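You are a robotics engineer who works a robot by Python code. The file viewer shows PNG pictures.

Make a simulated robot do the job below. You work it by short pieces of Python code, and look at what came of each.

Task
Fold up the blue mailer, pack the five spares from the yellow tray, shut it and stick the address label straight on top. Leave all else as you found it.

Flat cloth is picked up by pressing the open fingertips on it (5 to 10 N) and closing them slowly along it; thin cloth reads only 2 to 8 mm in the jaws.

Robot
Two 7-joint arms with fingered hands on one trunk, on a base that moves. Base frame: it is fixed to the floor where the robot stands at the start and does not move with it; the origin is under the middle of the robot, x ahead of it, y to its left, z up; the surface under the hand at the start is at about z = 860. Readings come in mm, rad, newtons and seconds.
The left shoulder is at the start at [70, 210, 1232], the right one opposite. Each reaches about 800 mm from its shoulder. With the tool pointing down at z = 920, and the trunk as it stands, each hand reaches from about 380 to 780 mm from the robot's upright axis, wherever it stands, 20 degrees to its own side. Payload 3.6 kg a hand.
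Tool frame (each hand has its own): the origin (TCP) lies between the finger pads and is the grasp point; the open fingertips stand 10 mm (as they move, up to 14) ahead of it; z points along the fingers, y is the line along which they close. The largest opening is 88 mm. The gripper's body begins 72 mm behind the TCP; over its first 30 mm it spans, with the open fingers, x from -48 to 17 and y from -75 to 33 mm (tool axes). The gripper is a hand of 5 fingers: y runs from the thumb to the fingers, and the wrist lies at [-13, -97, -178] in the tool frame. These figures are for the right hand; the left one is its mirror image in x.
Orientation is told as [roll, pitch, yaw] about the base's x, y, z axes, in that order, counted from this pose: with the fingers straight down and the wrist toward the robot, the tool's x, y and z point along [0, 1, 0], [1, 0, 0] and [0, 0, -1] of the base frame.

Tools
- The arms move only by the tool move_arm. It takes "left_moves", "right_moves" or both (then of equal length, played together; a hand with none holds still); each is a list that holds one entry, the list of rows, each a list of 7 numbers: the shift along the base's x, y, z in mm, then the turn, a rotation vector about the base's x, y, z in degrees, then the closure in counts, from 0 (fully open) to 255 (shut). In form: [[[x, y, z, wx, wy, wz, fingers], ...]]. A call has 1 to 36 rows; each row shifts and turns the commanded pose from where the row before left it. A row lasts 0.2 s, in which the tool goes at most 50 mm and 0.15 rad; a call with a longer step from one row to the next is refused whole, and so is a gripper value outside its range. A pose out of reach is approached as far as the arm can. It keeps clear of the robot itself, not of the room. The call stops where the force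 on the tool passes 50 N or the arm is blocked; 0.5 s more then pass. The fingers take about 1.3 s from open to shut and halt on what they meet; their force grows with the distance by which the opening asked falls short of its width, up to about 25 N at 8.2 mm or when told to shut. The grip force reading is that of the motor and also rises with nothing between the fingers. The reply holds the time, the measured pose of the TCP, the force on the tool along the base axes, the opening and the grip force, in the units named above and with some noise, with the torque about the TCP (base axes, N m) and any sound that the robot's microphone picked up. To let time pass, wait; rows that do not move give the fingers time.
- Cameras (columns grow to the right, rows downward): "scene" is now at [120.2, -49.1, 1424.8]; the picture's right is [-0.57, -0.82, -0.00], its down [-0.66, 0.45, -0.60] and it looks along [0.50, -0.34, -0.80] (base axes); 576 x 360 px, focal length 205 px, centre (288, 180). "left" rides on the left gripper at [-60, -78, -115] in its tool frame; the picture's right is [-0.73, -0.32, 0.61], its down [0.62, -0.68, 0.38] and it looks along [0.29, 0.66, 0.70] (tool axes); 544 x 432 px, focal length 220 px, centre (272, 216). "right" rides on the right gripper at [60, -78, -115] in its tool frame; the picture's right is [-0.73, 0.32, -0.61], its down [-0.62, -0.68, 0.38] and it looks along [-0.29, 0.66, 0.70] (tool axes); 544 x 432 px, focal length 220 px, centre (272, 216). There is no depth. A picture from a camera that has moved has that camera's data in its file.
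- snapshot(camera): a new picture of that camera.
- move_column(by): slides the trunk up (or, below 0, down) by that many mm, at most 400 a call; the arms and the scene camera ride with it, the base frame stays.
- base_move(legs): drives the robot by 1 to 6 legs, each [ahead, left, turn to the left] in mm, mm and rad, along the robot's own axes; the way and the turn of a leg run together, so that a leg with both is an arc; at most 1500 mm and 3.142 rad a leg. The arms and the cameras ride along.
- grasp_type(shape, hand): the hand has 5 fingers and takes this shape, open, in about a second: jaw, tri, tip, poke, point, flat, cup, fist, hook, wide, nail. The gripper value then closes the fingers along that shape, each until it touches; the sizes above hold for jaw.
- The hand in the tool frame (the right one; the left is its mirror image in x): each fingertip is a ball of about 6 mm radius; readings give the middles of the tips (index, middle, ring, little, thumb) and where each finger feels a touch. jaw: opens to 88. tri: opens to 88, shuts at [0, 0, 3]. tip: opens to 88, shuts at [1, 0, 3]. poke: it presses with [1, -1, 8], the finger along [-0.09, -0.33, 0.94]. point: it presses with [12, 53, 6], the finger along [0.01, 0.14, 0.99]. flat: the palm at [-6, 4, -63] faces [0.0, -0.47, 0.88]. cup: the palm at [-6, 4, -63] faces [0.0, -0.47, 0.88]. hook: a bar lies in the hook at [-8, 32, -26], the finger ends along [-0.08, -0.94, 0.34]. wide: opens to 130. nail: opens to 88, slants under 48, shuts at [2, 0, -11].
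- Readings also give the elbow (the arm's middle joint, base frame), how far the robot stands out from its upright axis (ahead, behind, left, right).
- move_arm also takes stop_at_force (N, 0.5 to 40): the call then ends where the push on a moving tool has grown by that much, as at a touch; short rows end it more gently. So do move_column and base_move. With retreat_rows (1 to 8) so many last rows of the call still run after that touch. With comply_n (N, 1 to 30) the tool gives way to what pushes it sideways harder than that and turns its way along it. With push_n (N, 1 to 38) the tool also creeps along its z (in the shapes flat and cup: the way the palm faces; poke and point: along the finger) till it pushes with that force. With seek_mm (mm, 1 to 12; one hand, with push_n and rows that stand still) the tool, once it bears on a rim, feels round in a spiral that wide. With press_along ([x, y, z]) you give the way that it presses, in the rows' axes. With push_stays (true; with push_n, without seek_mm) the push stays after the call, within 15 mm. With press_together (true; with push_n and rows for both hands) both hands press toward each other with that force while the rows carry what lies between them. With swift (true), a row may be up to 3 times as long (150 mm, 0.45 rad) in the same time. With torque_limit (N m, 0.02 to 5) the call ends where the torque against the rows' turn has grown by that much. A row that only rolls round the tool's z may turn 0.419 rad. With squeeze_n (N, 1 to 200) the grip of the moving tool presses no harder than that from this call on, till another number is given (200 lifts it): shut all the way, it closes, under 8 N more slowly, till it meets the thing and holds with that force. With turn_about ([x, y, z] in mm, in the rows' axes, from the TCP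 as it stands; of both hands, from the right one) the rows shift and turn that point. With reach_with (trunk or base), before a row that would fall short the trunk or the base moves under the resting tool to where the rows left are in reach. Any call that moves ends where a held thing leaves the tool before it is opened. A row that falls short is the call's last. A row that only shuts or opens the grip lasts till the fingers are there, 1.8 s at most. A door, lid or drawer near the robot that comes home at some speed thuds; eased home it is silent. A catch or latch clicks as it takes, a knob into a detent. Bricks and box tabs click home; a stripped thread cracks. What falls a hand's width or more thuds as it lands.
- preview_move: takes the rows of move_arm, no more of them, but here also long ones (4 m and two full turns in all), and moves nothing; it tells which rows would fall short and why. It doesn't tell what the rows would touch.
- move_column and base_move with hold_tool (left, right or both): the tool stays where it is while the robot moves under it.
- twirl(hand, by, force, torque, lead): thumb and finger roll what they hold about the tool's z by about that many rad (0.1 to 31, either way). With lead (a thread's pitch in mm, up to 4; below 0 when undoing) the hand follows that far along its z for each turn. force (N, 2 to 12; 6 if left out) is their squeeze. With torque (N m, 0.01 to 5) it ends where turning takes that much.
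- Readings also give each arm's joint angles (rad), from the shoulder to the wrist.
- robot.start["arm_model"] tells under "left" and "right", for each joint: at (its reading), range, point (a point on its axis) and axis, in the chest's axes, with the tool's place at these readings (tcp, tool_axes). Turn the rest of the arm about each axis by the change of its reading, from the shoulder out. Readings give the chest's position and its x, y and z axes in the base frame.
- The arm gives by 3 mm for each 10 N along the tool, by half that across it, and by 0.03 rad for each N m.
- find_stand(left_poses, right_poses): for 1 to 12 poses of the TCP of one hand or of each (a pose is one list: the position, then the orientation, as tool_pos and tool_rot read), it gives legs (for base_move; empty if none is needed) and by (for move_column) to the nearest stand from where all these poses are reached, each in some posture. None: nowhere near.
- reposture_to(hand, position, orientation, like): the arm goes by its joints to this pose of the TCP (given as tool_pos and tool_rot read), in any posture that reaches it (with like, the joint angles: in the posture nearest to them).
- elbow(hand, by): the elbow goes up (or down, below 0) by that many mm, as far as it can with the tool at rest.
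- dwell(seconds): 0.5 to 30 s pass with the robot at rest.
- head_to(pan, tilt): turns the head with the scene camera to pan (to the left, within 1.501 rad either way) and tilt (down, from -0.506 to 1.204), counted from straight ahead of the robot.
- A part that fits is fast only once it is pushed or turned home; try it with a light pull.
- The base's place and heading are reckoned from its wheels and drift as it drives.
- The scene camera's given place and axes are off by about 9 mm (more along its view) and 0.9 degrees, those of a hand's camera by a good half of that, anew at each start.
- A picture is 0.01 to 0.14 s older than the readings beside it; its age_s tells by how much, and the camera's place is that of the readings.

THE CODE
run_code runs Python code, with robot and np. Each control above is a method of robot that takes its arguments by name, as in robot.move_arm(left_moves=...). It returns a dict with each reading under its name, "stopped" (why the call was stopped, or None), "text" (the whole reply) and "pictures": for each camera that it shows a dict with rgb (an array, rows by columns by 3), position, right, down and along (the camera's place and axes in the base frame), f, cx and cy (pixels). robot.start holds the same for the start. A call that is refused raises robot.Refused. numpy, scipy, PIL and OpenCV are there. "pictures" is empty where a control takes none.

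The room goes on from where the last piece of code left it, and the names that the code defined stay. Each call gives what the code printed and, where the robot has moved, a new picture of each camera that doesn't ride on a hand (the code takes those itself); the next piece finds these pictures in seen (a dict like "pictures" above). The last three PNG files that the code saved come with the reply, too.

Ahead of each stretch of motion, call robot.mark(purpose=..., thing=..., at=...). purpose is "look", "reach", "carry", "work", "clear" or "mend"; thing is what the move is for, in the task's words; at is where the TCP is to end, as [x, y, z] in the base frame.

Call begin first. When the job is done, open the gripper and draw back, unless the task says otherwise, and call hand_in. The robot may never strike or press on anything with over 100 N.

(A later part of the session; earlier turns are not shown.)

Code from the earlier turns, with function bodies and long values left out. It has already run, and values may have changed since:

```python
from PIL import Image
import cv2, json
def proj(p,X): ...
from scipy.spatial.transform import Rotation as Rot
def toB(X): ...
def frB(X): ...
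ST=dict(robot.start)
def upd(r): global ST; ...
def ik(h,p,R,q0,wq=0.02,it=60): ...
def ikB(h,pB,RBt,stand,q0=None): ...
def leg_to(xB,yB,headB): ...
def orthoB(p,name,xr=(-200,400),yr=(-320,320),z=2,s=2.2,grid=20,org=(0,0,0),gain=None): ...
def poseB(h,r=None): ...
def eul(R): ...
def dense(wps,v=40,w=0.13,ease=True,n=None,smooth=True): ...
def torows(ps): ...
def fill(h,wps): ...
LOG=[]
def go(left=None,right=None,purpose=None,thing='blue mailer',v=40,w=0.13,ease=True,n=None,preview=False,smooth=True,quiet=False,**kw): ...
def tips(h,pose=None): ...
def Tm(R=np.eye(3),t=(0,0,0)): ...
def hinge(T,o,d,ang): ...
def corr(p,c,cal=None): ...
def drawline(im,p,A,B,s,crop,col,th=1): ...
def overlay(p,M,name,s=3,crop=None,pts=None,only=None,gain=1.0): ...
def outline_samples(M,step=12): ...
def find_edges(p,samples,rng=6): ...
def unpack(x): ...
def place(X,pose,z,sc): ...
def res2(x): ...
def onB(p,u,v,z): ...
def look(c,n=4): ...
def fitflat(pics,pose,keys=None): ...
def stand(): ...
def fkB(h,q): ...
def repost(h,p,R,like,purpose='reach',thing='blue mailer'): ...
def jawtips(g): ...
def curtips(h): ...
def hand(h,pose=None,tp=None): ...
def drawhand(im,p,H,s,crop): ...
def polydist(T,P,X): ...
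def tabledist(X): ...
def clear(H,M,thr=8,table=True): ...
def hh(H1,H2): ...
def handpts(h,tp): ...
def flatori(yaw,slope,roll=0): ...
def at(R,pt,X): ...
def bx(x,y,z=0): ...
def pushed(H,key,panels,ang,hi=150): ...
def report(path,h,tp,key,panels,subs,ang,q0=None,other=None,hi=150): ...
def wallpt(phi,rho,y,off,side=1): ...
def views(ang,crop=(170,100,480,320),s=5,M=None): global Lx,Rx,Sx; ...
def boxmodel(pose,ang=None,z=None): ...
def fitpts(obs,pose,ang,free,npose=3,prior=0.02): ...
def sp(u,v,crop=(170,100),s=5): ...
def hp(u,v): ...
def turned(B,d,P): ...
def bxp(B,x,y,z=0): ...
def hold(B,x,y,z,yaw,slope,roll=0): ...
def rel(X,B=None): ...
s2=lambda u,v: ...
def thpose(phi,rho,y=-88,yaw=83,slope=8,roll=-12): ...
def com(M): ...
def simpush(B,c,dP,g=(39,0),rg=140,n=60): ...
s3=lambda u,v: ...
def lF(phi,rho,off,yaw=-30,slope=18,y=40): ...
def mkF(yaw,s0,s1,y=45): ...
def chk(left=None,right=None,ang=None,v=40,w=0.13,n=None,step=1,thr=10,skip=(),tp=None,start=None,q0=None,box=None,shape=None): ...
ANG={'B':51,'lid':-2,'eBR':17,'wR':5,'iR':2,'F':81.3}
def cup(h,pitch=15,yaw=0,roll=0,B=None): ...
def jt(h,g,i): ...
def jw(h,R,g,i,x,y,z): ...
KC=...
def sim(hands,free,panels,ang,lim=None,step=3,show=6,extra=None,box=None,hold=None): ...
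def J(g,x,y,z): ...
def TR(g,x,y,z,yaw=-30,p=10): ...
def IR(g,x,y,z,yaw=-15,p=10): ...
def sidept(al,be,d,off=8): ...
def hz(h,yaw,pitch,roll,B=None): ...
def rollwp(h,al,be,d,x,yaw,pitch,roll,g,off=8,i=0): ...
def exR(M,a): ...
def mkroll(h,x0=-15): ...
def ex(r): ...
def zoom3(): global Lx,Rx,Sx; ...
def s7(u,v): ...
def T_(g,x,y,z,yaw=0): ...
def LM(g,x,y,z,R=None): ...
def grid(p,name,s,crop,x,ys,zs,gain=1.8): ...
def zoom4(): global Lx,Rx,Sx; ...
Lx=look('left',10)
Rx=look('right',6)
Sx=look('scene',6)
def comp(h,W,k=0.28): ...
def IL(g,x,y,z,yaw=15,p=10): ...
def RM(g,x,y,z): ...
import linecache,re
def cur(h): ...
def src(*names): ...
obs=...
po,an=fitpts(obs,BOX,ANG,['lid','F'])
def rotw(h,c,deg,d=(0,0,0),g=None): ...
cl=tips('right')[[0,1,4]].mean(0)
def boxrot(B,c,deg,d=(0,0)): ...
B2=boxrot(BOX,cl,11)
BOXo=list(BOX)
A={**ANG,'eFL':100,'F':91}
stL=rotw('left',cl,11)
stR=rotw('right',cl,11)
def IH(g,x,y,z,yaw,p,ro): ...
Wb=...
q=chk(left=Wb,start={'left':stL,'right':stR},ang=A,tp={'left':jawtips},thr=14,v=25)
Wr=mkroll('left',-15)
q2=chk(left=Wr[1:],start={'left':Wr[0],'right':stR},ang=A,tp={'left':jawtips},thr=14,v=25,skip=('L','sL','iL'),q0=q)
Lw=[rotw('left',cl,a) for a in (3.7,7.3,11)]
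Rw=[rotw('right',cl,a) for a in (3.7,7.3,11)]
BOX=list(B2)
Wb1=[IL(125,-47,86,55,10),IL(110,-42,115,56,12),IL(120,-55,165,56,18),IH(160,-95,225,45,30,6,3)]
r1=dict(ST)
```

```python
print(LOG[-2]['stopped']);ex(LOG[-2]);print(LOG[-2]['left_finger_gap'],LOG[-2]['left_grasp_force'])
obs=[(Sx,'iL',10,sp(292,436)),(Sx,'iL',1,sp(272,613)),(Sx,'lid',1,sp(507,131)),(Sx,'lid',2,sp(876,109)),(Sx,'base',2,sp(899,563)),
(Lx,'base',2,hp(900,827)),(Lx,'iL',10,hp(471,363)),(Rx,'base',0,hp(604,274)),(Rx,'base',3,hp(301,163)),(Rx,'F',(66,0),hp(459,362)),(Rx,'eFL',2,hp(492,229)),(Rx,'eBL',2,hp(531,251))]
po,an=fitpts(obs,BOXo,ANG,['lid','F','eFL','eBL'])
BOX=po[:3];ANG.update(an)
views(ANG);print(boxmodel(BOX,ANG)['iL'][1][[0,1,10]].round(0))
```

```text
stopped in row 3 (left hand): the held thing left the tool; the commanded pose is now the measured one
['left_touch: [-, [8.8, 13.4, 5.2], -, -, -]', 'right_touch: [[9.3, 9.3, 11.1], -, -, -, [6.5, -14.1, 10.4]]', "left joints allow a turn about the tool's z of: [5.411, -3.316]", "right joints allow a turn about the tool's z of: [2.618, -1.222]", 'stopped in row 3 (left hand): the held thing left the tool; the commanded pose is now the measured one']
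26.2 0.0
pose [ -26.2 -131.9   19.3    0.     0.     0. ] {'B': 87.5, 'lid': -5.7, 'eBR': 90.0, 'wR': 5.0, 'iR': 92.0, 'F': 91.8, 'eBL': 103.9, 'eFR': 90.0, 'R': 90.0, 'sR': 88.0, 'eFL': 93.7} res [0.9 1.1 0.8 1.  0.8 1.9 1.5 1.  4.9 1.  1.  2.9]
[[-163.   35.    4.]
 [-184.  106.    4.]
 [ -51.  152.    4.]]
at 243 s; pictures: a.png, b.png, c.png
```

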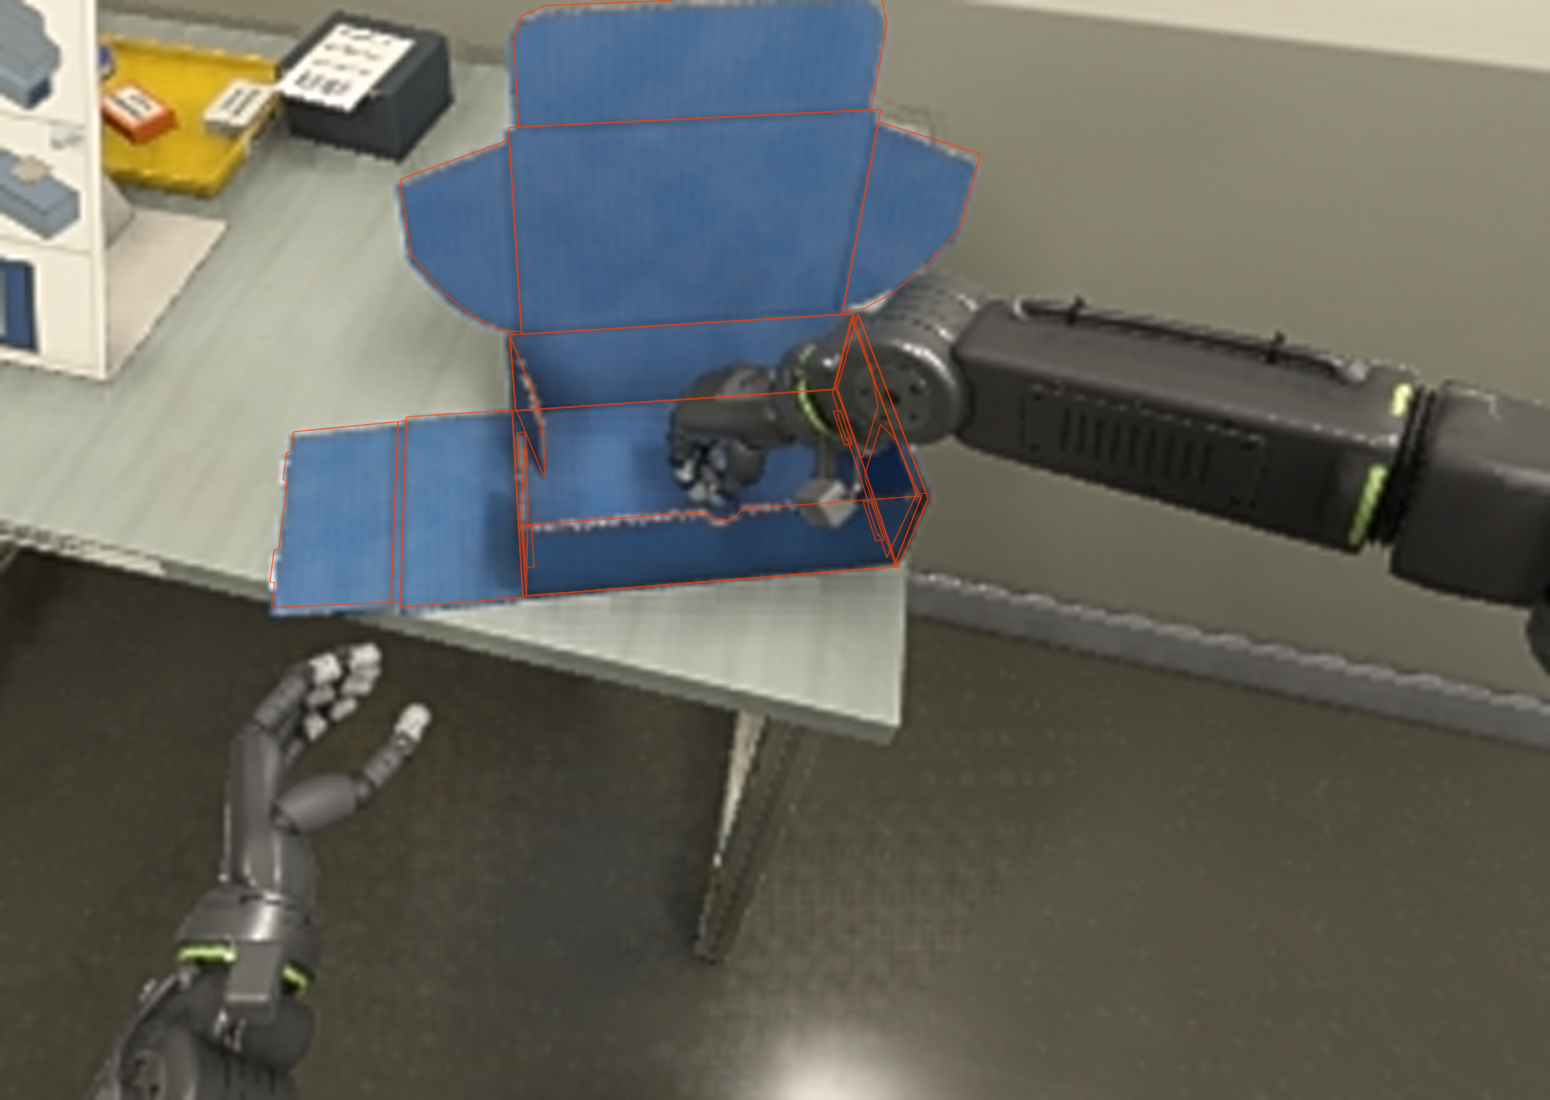

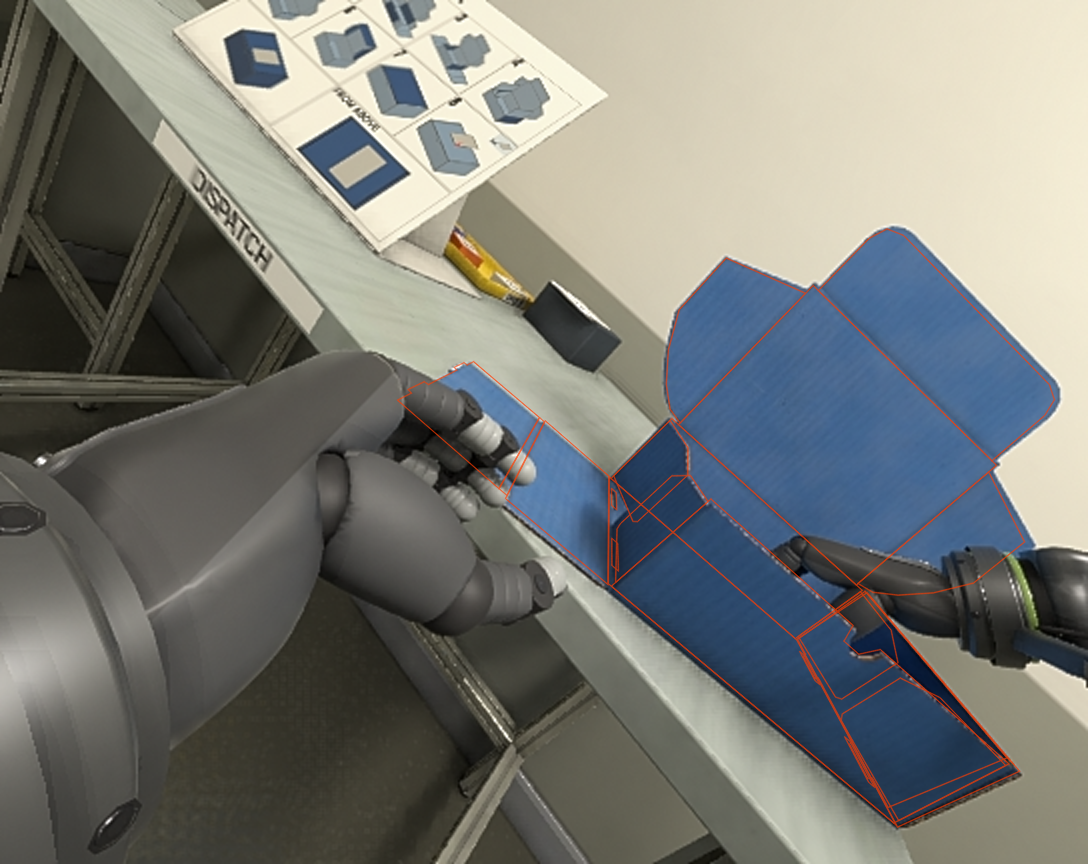

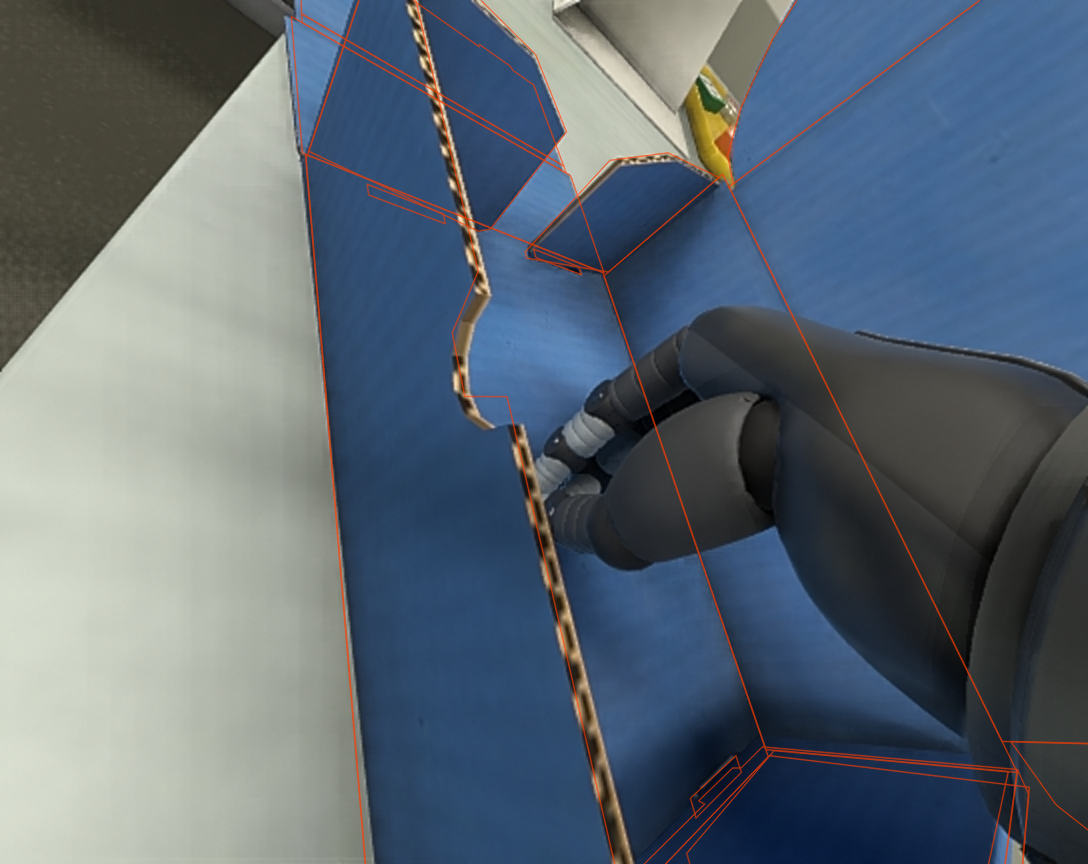

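```python
im=overlay(Sx,boxmodel(BOX,ANG),None,14,(205,195,295,255),only=['iL','L','sL'])
drawline(im,Sx,np.array([-166,-270,2.]),np.array([-166,300,2.]),14,np.array((205,195,295,255)),(0,255,0))
for t in tips('left'):
    uv=(proj(Sx,frB(t))-[205,195])*14;cv2.circle(im,(int(uv[0]),int(uv[1])),4,(255,255,0),-1)
Image.fromarray(im).save('a.png')
im=overlay(Lx,boxmodel(BOX,ANG),None,5,(130,130,370,360),only=['iL','L','sL'])
drawline(im,Lx,np.array([-166,-270,2.]),np.array([-166,300,2.]),5,np.array((130,130,370,360)),(0,255,0))
Image.fromarray(im).save('b.png')
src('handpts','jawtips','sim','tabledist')
```

```text
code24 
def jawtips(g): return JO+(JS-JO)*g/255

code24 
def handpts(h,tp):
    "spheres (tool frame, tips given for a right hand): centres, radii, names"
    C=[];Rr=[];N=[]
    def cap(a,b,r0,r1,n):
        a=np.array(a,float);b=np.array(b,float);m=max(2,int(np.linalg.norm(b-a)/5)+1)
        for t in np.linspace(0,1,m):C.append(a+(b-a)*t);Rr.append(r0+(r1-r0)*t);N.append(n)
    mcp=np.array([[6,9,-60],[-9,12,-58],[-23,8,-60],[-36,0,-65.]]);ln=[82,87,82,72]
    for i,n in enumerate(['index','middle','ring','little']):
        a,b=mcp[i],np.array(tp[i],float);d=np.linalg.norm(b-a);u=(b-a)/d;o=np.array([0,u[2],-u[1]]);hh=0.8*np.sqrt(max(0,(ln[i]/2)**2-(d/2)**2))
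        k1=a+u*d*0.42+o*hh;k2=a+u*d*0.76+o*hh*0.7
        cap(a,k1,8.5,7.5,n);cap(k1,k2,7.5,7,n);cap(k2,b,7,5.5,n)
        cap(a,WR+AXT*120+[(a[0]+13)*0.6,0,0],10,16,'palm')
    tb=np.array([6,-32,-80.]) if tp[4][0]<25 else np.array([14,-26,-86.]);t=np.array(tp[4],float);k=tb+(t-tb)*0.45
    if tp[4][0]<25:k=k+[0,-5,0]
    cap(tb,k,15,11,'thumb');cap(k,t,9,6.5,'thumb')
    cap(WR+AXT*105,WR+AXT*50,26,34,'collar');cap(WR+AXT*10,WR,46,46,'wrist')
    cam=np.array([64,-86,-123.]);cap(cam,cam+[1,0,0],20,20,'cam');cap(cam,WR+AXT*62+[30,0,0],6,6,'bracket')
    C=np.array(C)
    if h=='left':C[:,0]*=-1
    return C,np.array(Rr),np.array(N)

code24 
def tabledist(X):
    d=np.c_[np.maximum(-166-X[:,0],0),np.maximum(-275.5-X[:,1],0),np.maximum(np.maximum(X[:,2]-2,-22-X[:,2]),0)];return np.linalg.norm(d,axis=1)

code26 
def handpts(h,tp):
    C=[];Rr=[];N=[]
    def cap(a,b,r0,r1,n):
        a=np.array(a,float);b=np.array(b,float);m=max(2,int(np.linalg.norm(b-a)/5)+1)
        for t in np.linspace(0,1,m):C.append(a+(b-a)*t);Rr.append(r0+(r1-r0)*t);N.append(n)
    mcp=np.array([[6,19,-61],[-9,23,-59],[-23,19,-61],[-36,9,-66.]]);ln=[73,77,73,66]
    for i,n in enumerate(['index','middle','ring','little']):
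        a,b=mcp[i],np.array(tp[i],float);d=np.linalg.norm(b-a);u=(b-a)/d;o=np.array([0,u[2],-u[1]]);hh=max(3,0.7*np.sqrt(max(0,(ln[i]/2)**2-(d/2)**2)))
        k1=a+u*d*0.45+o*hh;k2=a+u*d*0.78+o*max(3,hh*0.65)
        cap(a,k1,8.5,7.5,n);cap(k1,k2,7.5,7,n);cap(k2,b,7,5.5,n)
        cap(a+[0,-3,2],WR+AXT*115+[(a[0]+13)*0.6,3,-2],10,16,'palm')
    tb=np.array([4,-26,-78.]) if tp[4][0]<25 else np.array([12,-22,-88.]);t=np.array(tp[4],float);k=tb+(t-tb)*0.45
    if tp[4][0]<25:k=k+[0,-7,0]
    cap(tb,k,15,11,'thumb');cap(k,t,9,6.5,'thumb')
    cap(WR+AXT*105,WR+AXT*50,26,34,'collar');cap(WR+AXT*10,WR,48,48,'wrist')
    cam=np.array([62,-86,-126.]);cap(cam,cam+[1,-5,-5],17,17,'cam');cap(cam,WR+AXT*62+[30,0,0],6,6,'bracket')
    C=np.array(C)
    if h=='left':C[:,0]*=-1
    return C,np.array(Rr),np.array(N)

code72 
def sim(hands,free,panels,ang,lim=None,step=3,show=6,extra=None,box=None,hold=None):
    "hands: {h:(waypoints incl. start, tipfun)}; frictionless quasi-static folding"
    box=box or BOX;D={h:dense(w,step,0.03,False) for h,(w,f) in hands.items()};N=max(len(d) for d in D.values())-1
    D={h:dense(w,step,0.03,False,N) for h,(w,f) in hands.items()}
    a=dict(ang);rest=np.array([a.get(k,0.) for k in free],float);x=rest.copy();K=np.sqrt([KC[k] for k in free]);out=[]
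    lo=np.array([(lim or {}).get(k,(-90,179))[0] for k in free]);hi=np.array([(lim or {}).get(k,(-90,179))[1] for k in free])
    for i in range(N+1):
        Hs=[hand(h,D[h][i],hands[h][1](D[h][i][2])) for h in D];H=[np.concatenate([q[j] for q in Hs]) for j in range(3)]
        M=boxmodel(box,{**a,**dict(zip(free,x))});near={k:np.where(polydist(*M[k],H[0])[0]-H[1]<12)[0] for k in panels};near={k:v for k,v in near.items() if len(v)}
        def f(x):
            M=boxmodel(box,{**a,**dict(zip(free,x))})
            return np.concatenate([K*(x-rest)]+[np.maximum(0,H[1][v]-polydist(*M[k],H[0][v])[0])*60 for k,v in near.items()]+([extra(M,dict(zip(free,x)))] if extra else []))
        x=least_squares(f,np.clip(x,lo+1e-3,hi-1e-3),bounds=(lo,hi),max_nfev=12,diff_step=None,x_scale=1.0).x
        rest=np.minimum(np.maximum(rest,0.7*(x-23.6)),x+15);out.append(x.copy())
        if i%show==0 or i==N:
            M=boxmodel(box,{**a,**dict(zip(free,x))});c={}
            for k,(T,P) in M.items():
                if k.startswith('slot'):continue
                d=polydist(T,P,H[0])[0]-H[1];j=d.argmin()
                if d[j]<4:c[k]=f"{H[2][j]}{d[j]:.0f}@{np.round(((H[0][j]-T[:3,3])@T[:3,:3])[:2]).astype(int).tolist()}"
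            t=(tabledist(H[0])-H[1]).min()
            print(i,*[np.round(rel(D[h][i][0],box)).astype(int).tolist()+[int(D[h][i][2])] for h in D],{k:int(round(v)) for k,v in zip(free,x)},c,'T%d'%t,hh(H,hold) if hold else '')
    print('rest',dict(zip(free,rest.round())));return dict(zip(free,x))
at 243 s; pictures: a.png, b.png
```

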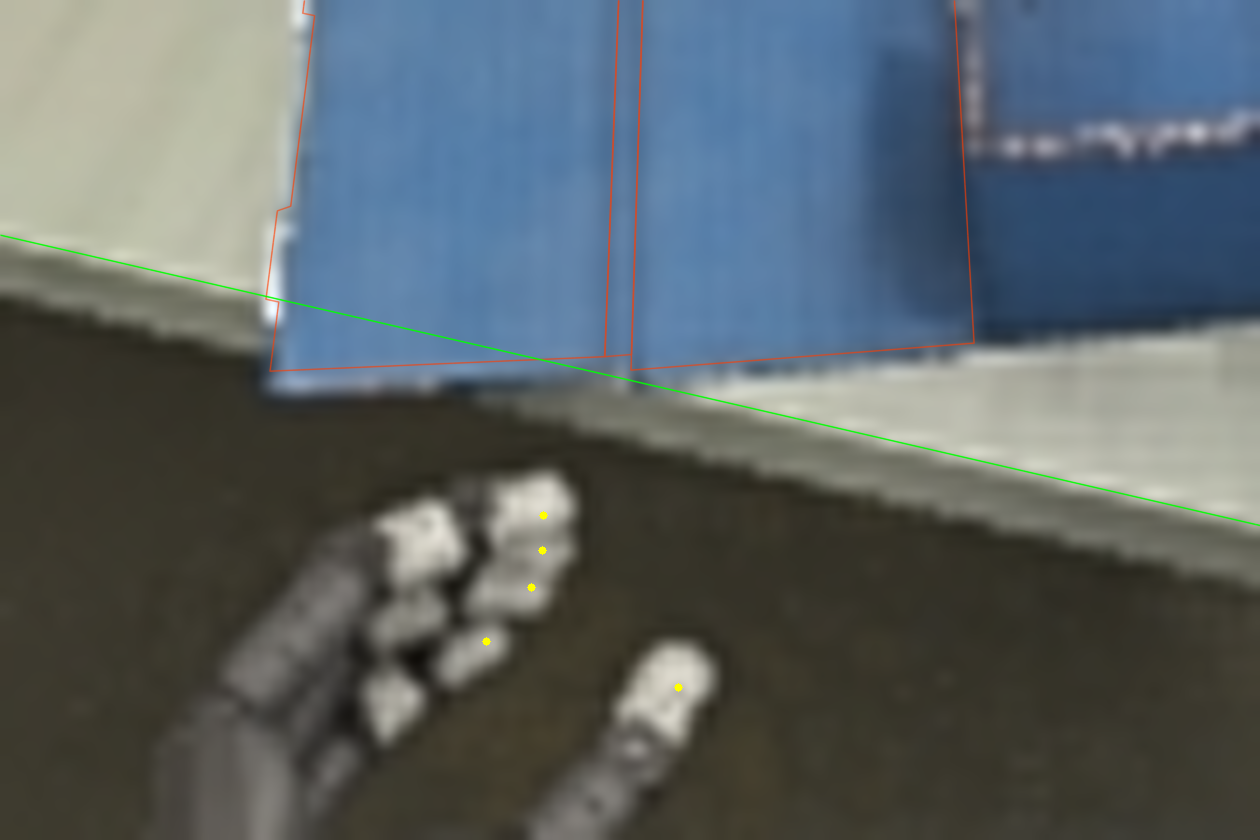

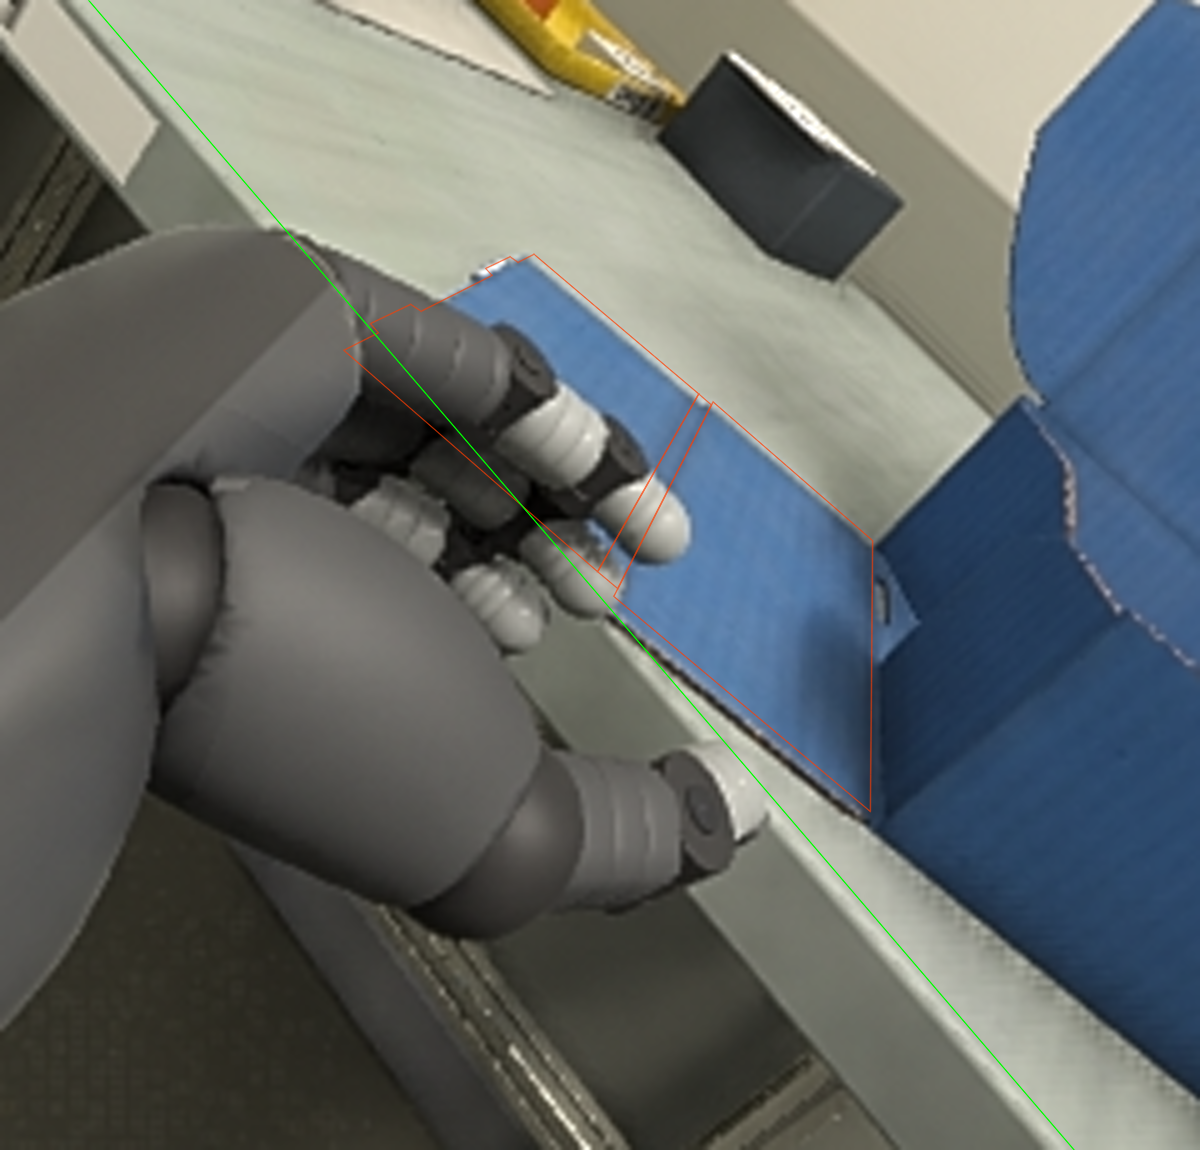

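```python
BOX=[-27.2,-131.6,19.8]
print(boxmodel(BOX,ANG)['iL'][1][[0,1,10]].round(0))
H='left'
Wa=[IH(190,-112,262,10,42,12,0),IH(200,-88,266,-13,45,16,0),IH(200,-65,265,-12,45,16,0)]
Wr=[rollwp(H,8,9,64,-64,45,16,0,200),rollwp(H,17,17,59,-62,43,16,6,180),rollwp(H,31,24,53,-43,37,14,28,135),rollwp(H,55,30,50,-24,33,18,52,65),rollwp(H,86,44,49,-13,27,31,74,0),
 rollwp(H,90,70,48,-13,20,39,85,0),rollwp(H,90,92,47,-15,14,49,90,40),rollwp(H,90,120,45,-15,8,64,90,105),rollwp(H,90,150,44,-15,3,80,90,165),rollwp(H,90,176,44,-15,0,90,90,228)]
q=chk(left=Wa,tp={'left':jawtips},thr=12,v=20)
print(bx(-65,265,-12))
sim({H:([Wa[-1]]+Wr[:6],jawtips)},['L','sL','iL'],['L','sL','iL'],ANG,lim={'L':(0,91)},show=4,hold=hand('right'))
print(KC)
```

```text
[[-165.   34.    4.]
 [-187.  105.    4.]
 [ -54.  152.    4.]]
9 rows
0  l [-151, 197, 38] ik0/0.38 {} (217, 'thumb', 'cam')
1  l [-148, 204, 35] ik0/0.41 {} (223, 'thumb', 'cam')
2  l [-143, 217, 30] ik0/0.42 {} (231, 'thumb', 'index')
3  l [-137, 233, 22] ik0/0.43 {} (240, 'thumb', 'index')
4  l [-131, 246, 14] ik0/0.43 {} (247, 'thumb', 'index')
5  l [-126, 255, 4] ik0/0.43 {} (253, 'thumb', 'index')
6  l [-114, 258, -11] ik0/0.42 {} (252, 'thumb', 'index')
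7  l [-98, 258, -17] ik0/0.42 {'iL': ('index', 11)} (247, 'thumb', 'index')
8  l [-85, 258, -17] ik0/0.44 {'iL': ('index', 2)} (241, 'thumb', 'index')
9  l [-79, 257, -16] ik0/0.44 {'iL': ('index', 0), 'table': ('index', 7)} (238, 'thumb', 'index')
[-178.12279885   95.71543896   -8.2       ]
0 [-79, 257, -16, 200] {'L': 0, 'sL': 0, 'iL': 0} {'iL': 'index0@[78, 68]'} T6 (238, 'thumb', 'index')
4 [-78, 257, -4, 200] {'L': 2, 'sL': 3, 'iL': 1} {'iL': 'index-0@[78, 68]'} T6 (236, 'thumb', 'index')
8 [-78, 257, 8, 200] {'L': 6, 'sL': 3, 'iL': 3} {'iL': 'index0@[73, 66]'} T9 (234, 'thumb', 'index')
12 [-78, 257, 19, 199] {'L': 8, 'sL': 6, 'iL': 4} {'iL': 'index0@[75, 66]'} T13 (233, 'thumb', 'index')
16 [-78, 253, 31, 191] {'L': 12, 'sL': 6, 'iL': 5} {'iL': 'index0@[63, 63]'} T15 (229, 'thumb', 'index')
20 [-78, 246, 41, 183] {'L': 16, 'sL': 7, 'iL': 7} {'iL': 'index0@[60, 63]'} T21 (222, 'thumb', 'index')
24 [-77, 240, 49, 173] {'L': 19, 'sL': 9, 'iL': 8} {'iL': 'index0@[58, 60]'} T25 (217, 'thumb', 'index')
28 [-74, 234, 55, 160] {'L': 23, 'sL': 10, 'iL': 9} {'iL': 'index0@[57, 55]'} T28 (211, 'thumb', 'index')
32 [-69, 227, 61, 148] {'L': 26, 'sL': 12, 'iL': 10} {'iL': 'index-0@[55, 49]'} T36 (204, 'thumb', 'index')
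36 [-64, 220, 66, 135] {'L': 31, 'sL': 12, 'iL': 11} {'iL': 'index-0@[53, 43]'} T46 (196, 'thumb', 'index')
40 [-60, 212, 72, 118] {'L': 36, 'sL': 13, 'iL': 12} {'iL': 'index-0@[52, 38]'} T51 (188, 'thumb', 'index')
44 [-55, 202, 78, 101] {'L': 42, 'sL': 14, 'iL': 12} {'sL': 'thumb3@[13, 78]', 'iL': 'index-0@[52, 33]'} T53 (180, 'thumb', 'index')
48 [-51, 191, 84, 84] {'L': 48, 'sL': 14, 'iL': 13} {'L': 'thumb3@[85, 75]', 'sL': 'thumb-0@[7, 75]', 'iL': 'index-0@[51, 28]'} T54 (171, 'thumb', 'index')
52 [-48, 180, 86, 67] {'L': 54, 'sL': 15, 'iL': 14} {'L': 'thumb1@[77, 72]', 'sL': 'thumb1@[-1, 72]', 'iL': 'index-0@[50, 25]'} T52 (162, 'thumb', 'index')
56 [-44, 169, 86, 54] {'L': 61, 'sL': 16, 'iL': 14} {'L': 'thumb4@[69, 69]', 'iL': 'index-0@[47, 21]'} T49 (152, 'index', 'index')
60 [-42, 156, 86, 42] {'L': 68, 'sL': 17, 'iL': 15} {'iL': 'index-0@[44, 19]'} T46 (137, 'index', 'index')
64 [-40, 143, 86, 29] {'L': 76, 'sL': 17, 'iL': 15} {'iL': 'index-0@[43, 17]'} T43 (122, 'index', 'index')
68 [-37, 131, 85, 17] {'L': 82, 'sL': 19, 'iL': 17} {'L': 'thumb4@[48, 62]', 'iL': 'index-0@[44, 15]'} T40 (107, 'index', 'index')
72 [-34, 121, 84, 4] {'L': 87, 'sL': 20, 'iL': 18} {'L': 'thumb3@[44, 58]', 'iL': 'index-0@[46, 14]'} T38 (95, 'index', 'index')
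76 [-31, 115, 82, 0] {'L': 91, 'sL': 21, 'iL': 19} {'iL': 'index-0@[47, 13]'} T35 (85, 'index', 'index')
80 [-27, 109, 76, 0] {'L': 91, 'sL': 29, 'iL': 24} {'L': 'thumb4@[35, 45]', 'iL': 'index-0@[47, 13]'} T30 (73, 'index', 'index')
84 [-23, 106, 68, 0] {'L': 91, 'sL': 38, 'iL': 29} {'iL': 'index-0@[47, 13]'} T23 (61, 'index', 'index')
rest {'L': np.float64(47.0), 'sL': np.float64(10.0), 'iL': np.float64(4.0)}
{'F': 5.7, 'B': 5.7, 'lid': 5.3, 'L': 3.7, 'R': 3.7, 'sL': 3.7, 'sR': 3.7, 'iL': 3.7, 'iR': 3.7, 'eFL': 1.8, 'eFR': 1.8, 'eBL': 1.8, 'eBR': 1.8, 'wL': 3.5, 'wR': 3.5, 'flap': 5.1}
at 243 s; pictures: none, as the robot has not moved
```

```python
ks=sorted([k for k in linecache.cache if re.fullmatch(r'code\d+',k)],key=lambda k:int(k[4:]))
print(ks[-1])
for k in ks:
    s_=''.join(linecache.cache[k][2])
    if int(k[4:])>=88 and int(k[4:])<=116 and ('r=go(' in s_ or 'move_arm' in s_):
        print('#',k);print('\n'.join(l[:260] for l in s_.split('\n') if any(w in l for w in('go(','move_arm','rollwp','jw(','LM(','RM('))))
```

```text
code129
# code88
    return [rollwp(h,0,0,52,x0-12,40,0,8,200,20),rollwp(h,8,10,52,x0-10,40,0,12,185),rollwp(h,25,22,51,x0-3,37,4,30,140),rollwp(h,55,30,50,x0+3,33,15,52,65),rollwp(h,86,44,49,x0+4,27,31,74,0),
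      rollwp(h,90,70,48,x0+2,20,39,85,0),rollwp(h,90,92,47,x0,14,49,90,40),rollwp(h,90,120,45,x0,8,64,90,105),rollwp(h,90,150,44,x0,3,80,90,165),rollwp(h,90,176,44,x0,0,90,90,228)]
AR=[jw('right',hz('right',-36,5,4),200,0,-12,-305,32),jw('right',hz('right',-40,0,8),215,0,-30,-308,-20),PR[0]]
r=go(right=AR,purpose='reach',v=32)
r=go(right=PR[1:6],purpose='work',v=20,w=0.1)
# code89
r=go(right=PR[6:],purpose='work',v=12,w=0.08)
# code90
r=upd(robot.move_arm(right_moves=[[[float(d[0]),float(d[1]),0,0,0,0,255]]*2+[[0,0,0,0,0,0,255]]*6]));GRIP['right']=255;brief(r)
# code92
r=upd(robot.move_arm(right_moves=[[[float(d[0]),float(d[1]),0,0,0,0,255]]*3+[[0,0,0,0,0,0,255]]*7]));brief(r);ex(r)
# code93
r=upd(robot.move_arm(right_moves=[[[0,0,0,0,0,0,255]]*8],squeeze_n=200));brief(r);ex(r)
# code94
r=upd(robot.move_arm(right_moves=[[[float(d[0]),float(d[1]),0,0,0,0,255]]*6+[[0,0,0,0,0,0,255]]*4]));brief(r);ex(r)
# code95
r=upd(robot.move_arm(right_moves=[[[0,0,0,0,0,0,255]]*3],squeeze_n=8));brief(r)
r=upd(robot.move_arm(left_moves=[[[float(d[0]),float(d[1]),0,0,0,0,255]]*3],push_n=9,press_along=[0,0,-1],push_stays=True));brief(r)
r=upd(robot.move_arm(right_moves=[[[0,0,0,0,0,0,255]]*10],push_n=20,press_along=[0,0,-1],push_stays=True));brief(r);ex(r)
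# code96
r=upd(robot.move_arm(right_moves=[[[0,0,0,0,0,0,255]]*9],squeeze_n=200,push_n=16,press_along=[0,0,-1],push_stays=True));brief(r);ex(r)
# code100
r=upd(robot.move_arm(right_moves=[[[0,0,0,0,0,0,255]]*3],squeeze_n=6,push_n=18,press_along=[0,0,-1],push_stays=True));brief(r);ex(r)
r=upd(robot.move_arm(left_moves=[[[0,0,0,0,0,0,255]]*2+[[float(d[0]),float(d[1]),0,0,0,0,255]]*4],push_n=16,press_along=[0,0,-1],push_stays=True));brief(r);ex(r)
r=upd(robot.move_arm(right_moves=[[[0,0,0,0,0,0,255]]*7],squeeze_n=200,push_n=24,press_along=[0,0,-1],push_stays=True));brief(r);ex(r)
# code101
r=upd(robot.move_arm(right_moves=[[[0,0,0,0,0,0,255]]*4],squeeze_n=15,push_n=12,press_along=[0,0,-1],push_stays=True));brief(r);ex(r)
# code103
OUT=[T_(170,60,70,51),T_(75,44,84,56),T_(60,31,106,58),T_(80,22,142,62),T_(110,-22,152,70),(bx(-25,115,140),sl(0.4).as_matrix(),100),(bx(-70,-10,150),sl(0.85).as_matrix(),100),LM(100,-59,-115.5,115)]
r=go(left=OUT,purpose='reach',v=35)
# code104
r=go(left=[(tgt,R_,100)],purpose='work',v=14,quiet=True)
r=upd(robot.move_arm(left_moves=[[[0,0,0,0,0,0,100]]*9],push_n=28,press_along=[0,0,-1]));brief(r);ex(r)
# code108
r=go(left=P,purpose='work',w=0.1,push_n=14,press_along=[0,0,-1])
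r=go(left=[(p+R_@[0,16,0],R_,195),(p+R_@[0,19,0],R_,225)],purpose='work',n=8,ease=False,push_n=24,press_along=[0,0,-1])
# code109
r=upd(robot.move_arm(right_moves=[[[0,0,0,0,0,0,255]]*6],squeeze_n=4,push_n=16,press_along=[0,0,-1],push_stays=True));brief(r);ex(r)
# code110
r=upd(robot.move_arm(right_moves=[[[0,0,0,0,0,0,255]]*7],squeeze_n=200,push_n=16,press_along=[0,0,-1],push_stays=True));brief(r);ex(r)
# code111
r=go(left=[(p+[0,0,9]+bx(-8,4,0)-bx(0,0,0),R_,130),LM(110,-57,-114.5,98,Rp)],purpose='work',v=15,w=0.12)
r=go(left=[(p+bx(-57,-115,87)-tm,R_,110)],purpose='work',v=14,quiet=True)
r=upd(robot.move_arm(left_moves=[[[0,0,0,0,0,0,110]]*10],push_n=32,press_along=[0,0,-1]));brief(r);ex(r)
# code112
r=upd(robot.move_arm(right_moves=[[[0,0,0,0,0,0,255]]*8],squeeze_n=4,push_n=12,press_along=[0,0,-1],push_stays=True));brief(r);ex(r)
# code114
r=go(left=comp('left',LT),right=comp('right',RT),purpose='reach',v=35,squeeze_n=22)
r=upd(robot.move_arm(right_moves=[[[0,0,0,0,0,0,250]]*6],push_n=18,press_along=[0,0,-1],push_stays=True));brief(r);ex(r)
at 243 s; pictures: none, as the robot has not moved
```

```python
robot.mark(purpose='work',thing='blue mailer',at=[float(x) for x in ST['right_tool_pos']])
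r=upd(robot.move_arm(right_moves=[[[0,0,0,0,0,0,250]]*4],push_n=22,press_along=[0,0,-1],push_stays=True));print(r['stopped'],r['right_contact_force'])
Wa=[IH(190,-112,262,8,42,12,0),IH(200,-88,266,-15,45,16,0),IH(200,-64,265,-15,45,16,0)]
Wr=[rollwp(H,3,3,64,-63.5,45,16,0,200),rollwp(H,9,10,63,-60,45,16,0,200),rollwp(H,17,17,59,-51,43,16,6,180),rollwp(H,31,24,53,-34,37,14,28,135),rollwp(H,55,30,50,-14,33,18,52,65)]
r=go(left=Wa,purpose='reach',v=24)
print(tips('left')[0].round(1))
Lx=look('left',3);overlay(Lx,boxmodel(BOX,ANG),'b.png',3,(100,60,460,400),only=['iL'])
```

```text
None [0.7, -2.5, 22.7]
t 247.5 stopped None
left B [-187.6   85.2  -14.8] rot [-1.294  0.005  0.923] F [0.2 0.4 0. ] gap 19.1 gf 0.1 q [-0.39  0.18 -0.15  1.88 -0.89 -0.22  2.44]
right B [ -37.  -144.    11.5] rot [-0.002 -0.011  0.98 ] F [ 1.6 -2.3 23. ] gap 3.8 gf 0.1 q [ 1.23  0.66 -1.65  1.53  1.33 -0.62 -0.05]
 err left [-0.2  1.2  0.4] [-0.3 -0.   0.4]
['right_still pressing with: 22', 'right_touch: [-, -, -, -, [2.5, -10.5, 9.7]]', "left joints allow a turn about the tool's z of: [0.175, -2.269]"]
[-177.3   97.3  -11.1]
at 248 s; pictures: scene, b.png
```

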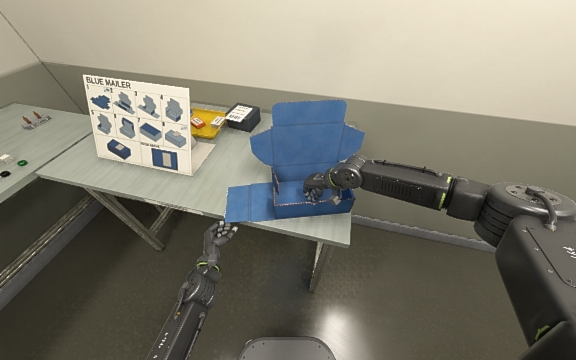

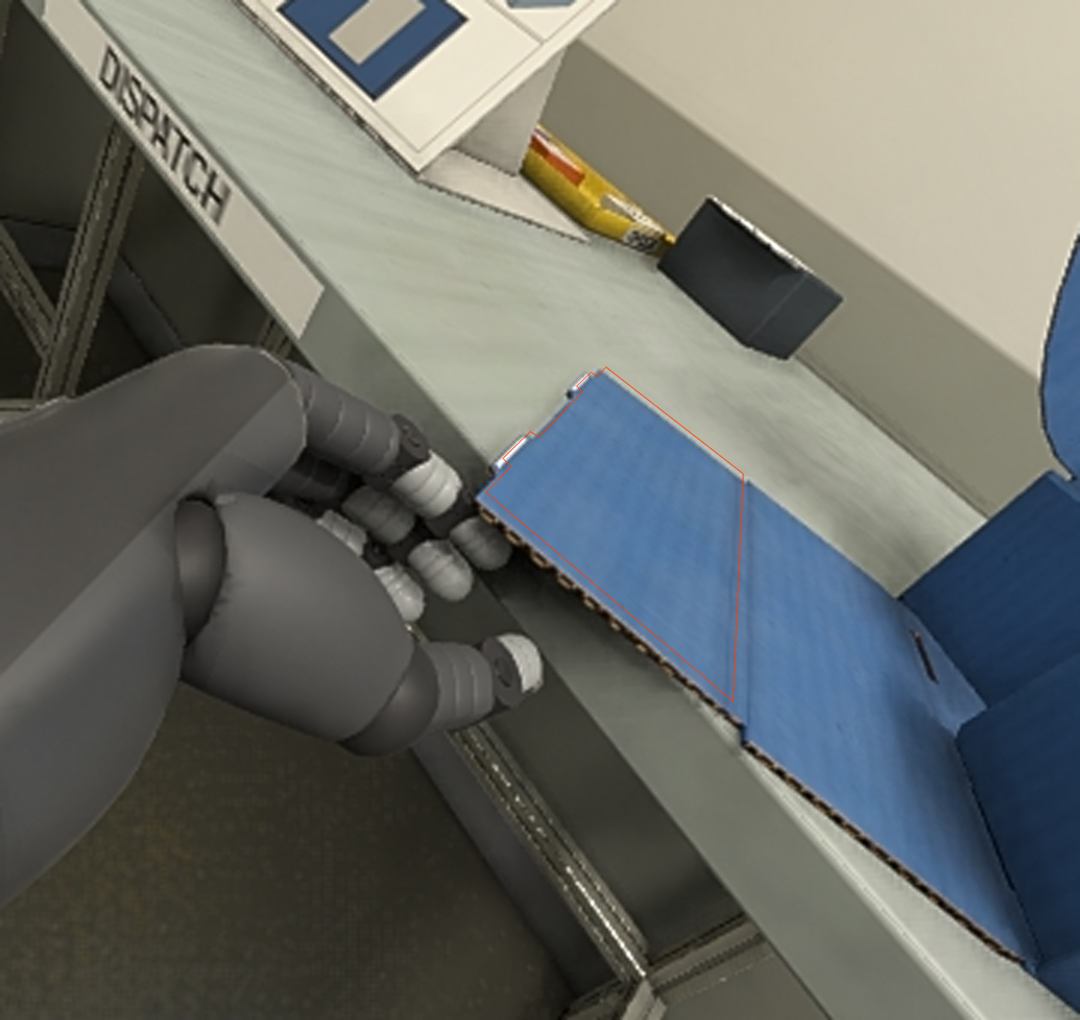

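```python
Wr2=Wr+[rollwp(H,86,44,49,-11,27,31,74,0),rollwp(H,90,70,48,-13,20,39,85,0)]
r=go(left=Wr2[:6],purpose='work',v=16,w=0.1)
ANG.update(L=86,sL=23,iL=21)
views(ANG)
```

```text
t 252.1 stopped None
left B [-95.  -29.2  86. ] rot [-0.428 -0.965 -0.46 ] F [0.4 1.9 0.6] gap 78.8 gf 0.1 q [ 0.12  0.42 -0.43  1.75 -1.19  0.35  1.9 ]
right B [ -35.5 -143.9   13.2] rot [-0.002 -0.013  0.98 ] F [ 2.  -1.2 21.4] gap 1.8 gf 0.0 q [ 1.23  0.66 -1.65  1.53  1.33 -0.62 -0.05]
 err left [ 1.4  1.4 -1.6] [0.1 0.2 0.1]
['left_touch: [[-6.9, 51.5, 5.7], -, -, -, -]', 'right_still pressing with: 22', 'right_touch: [[8.0, 7.1, 10.1], [-7.3, 5.4, 9.9], -, -, [3.3, -11.1, 10.6]]', "left joints allow a turn about the tool's z of: [4.363, -2.443]"]
at 253 s; pictures: scene, a.png, b.png, c.png
```

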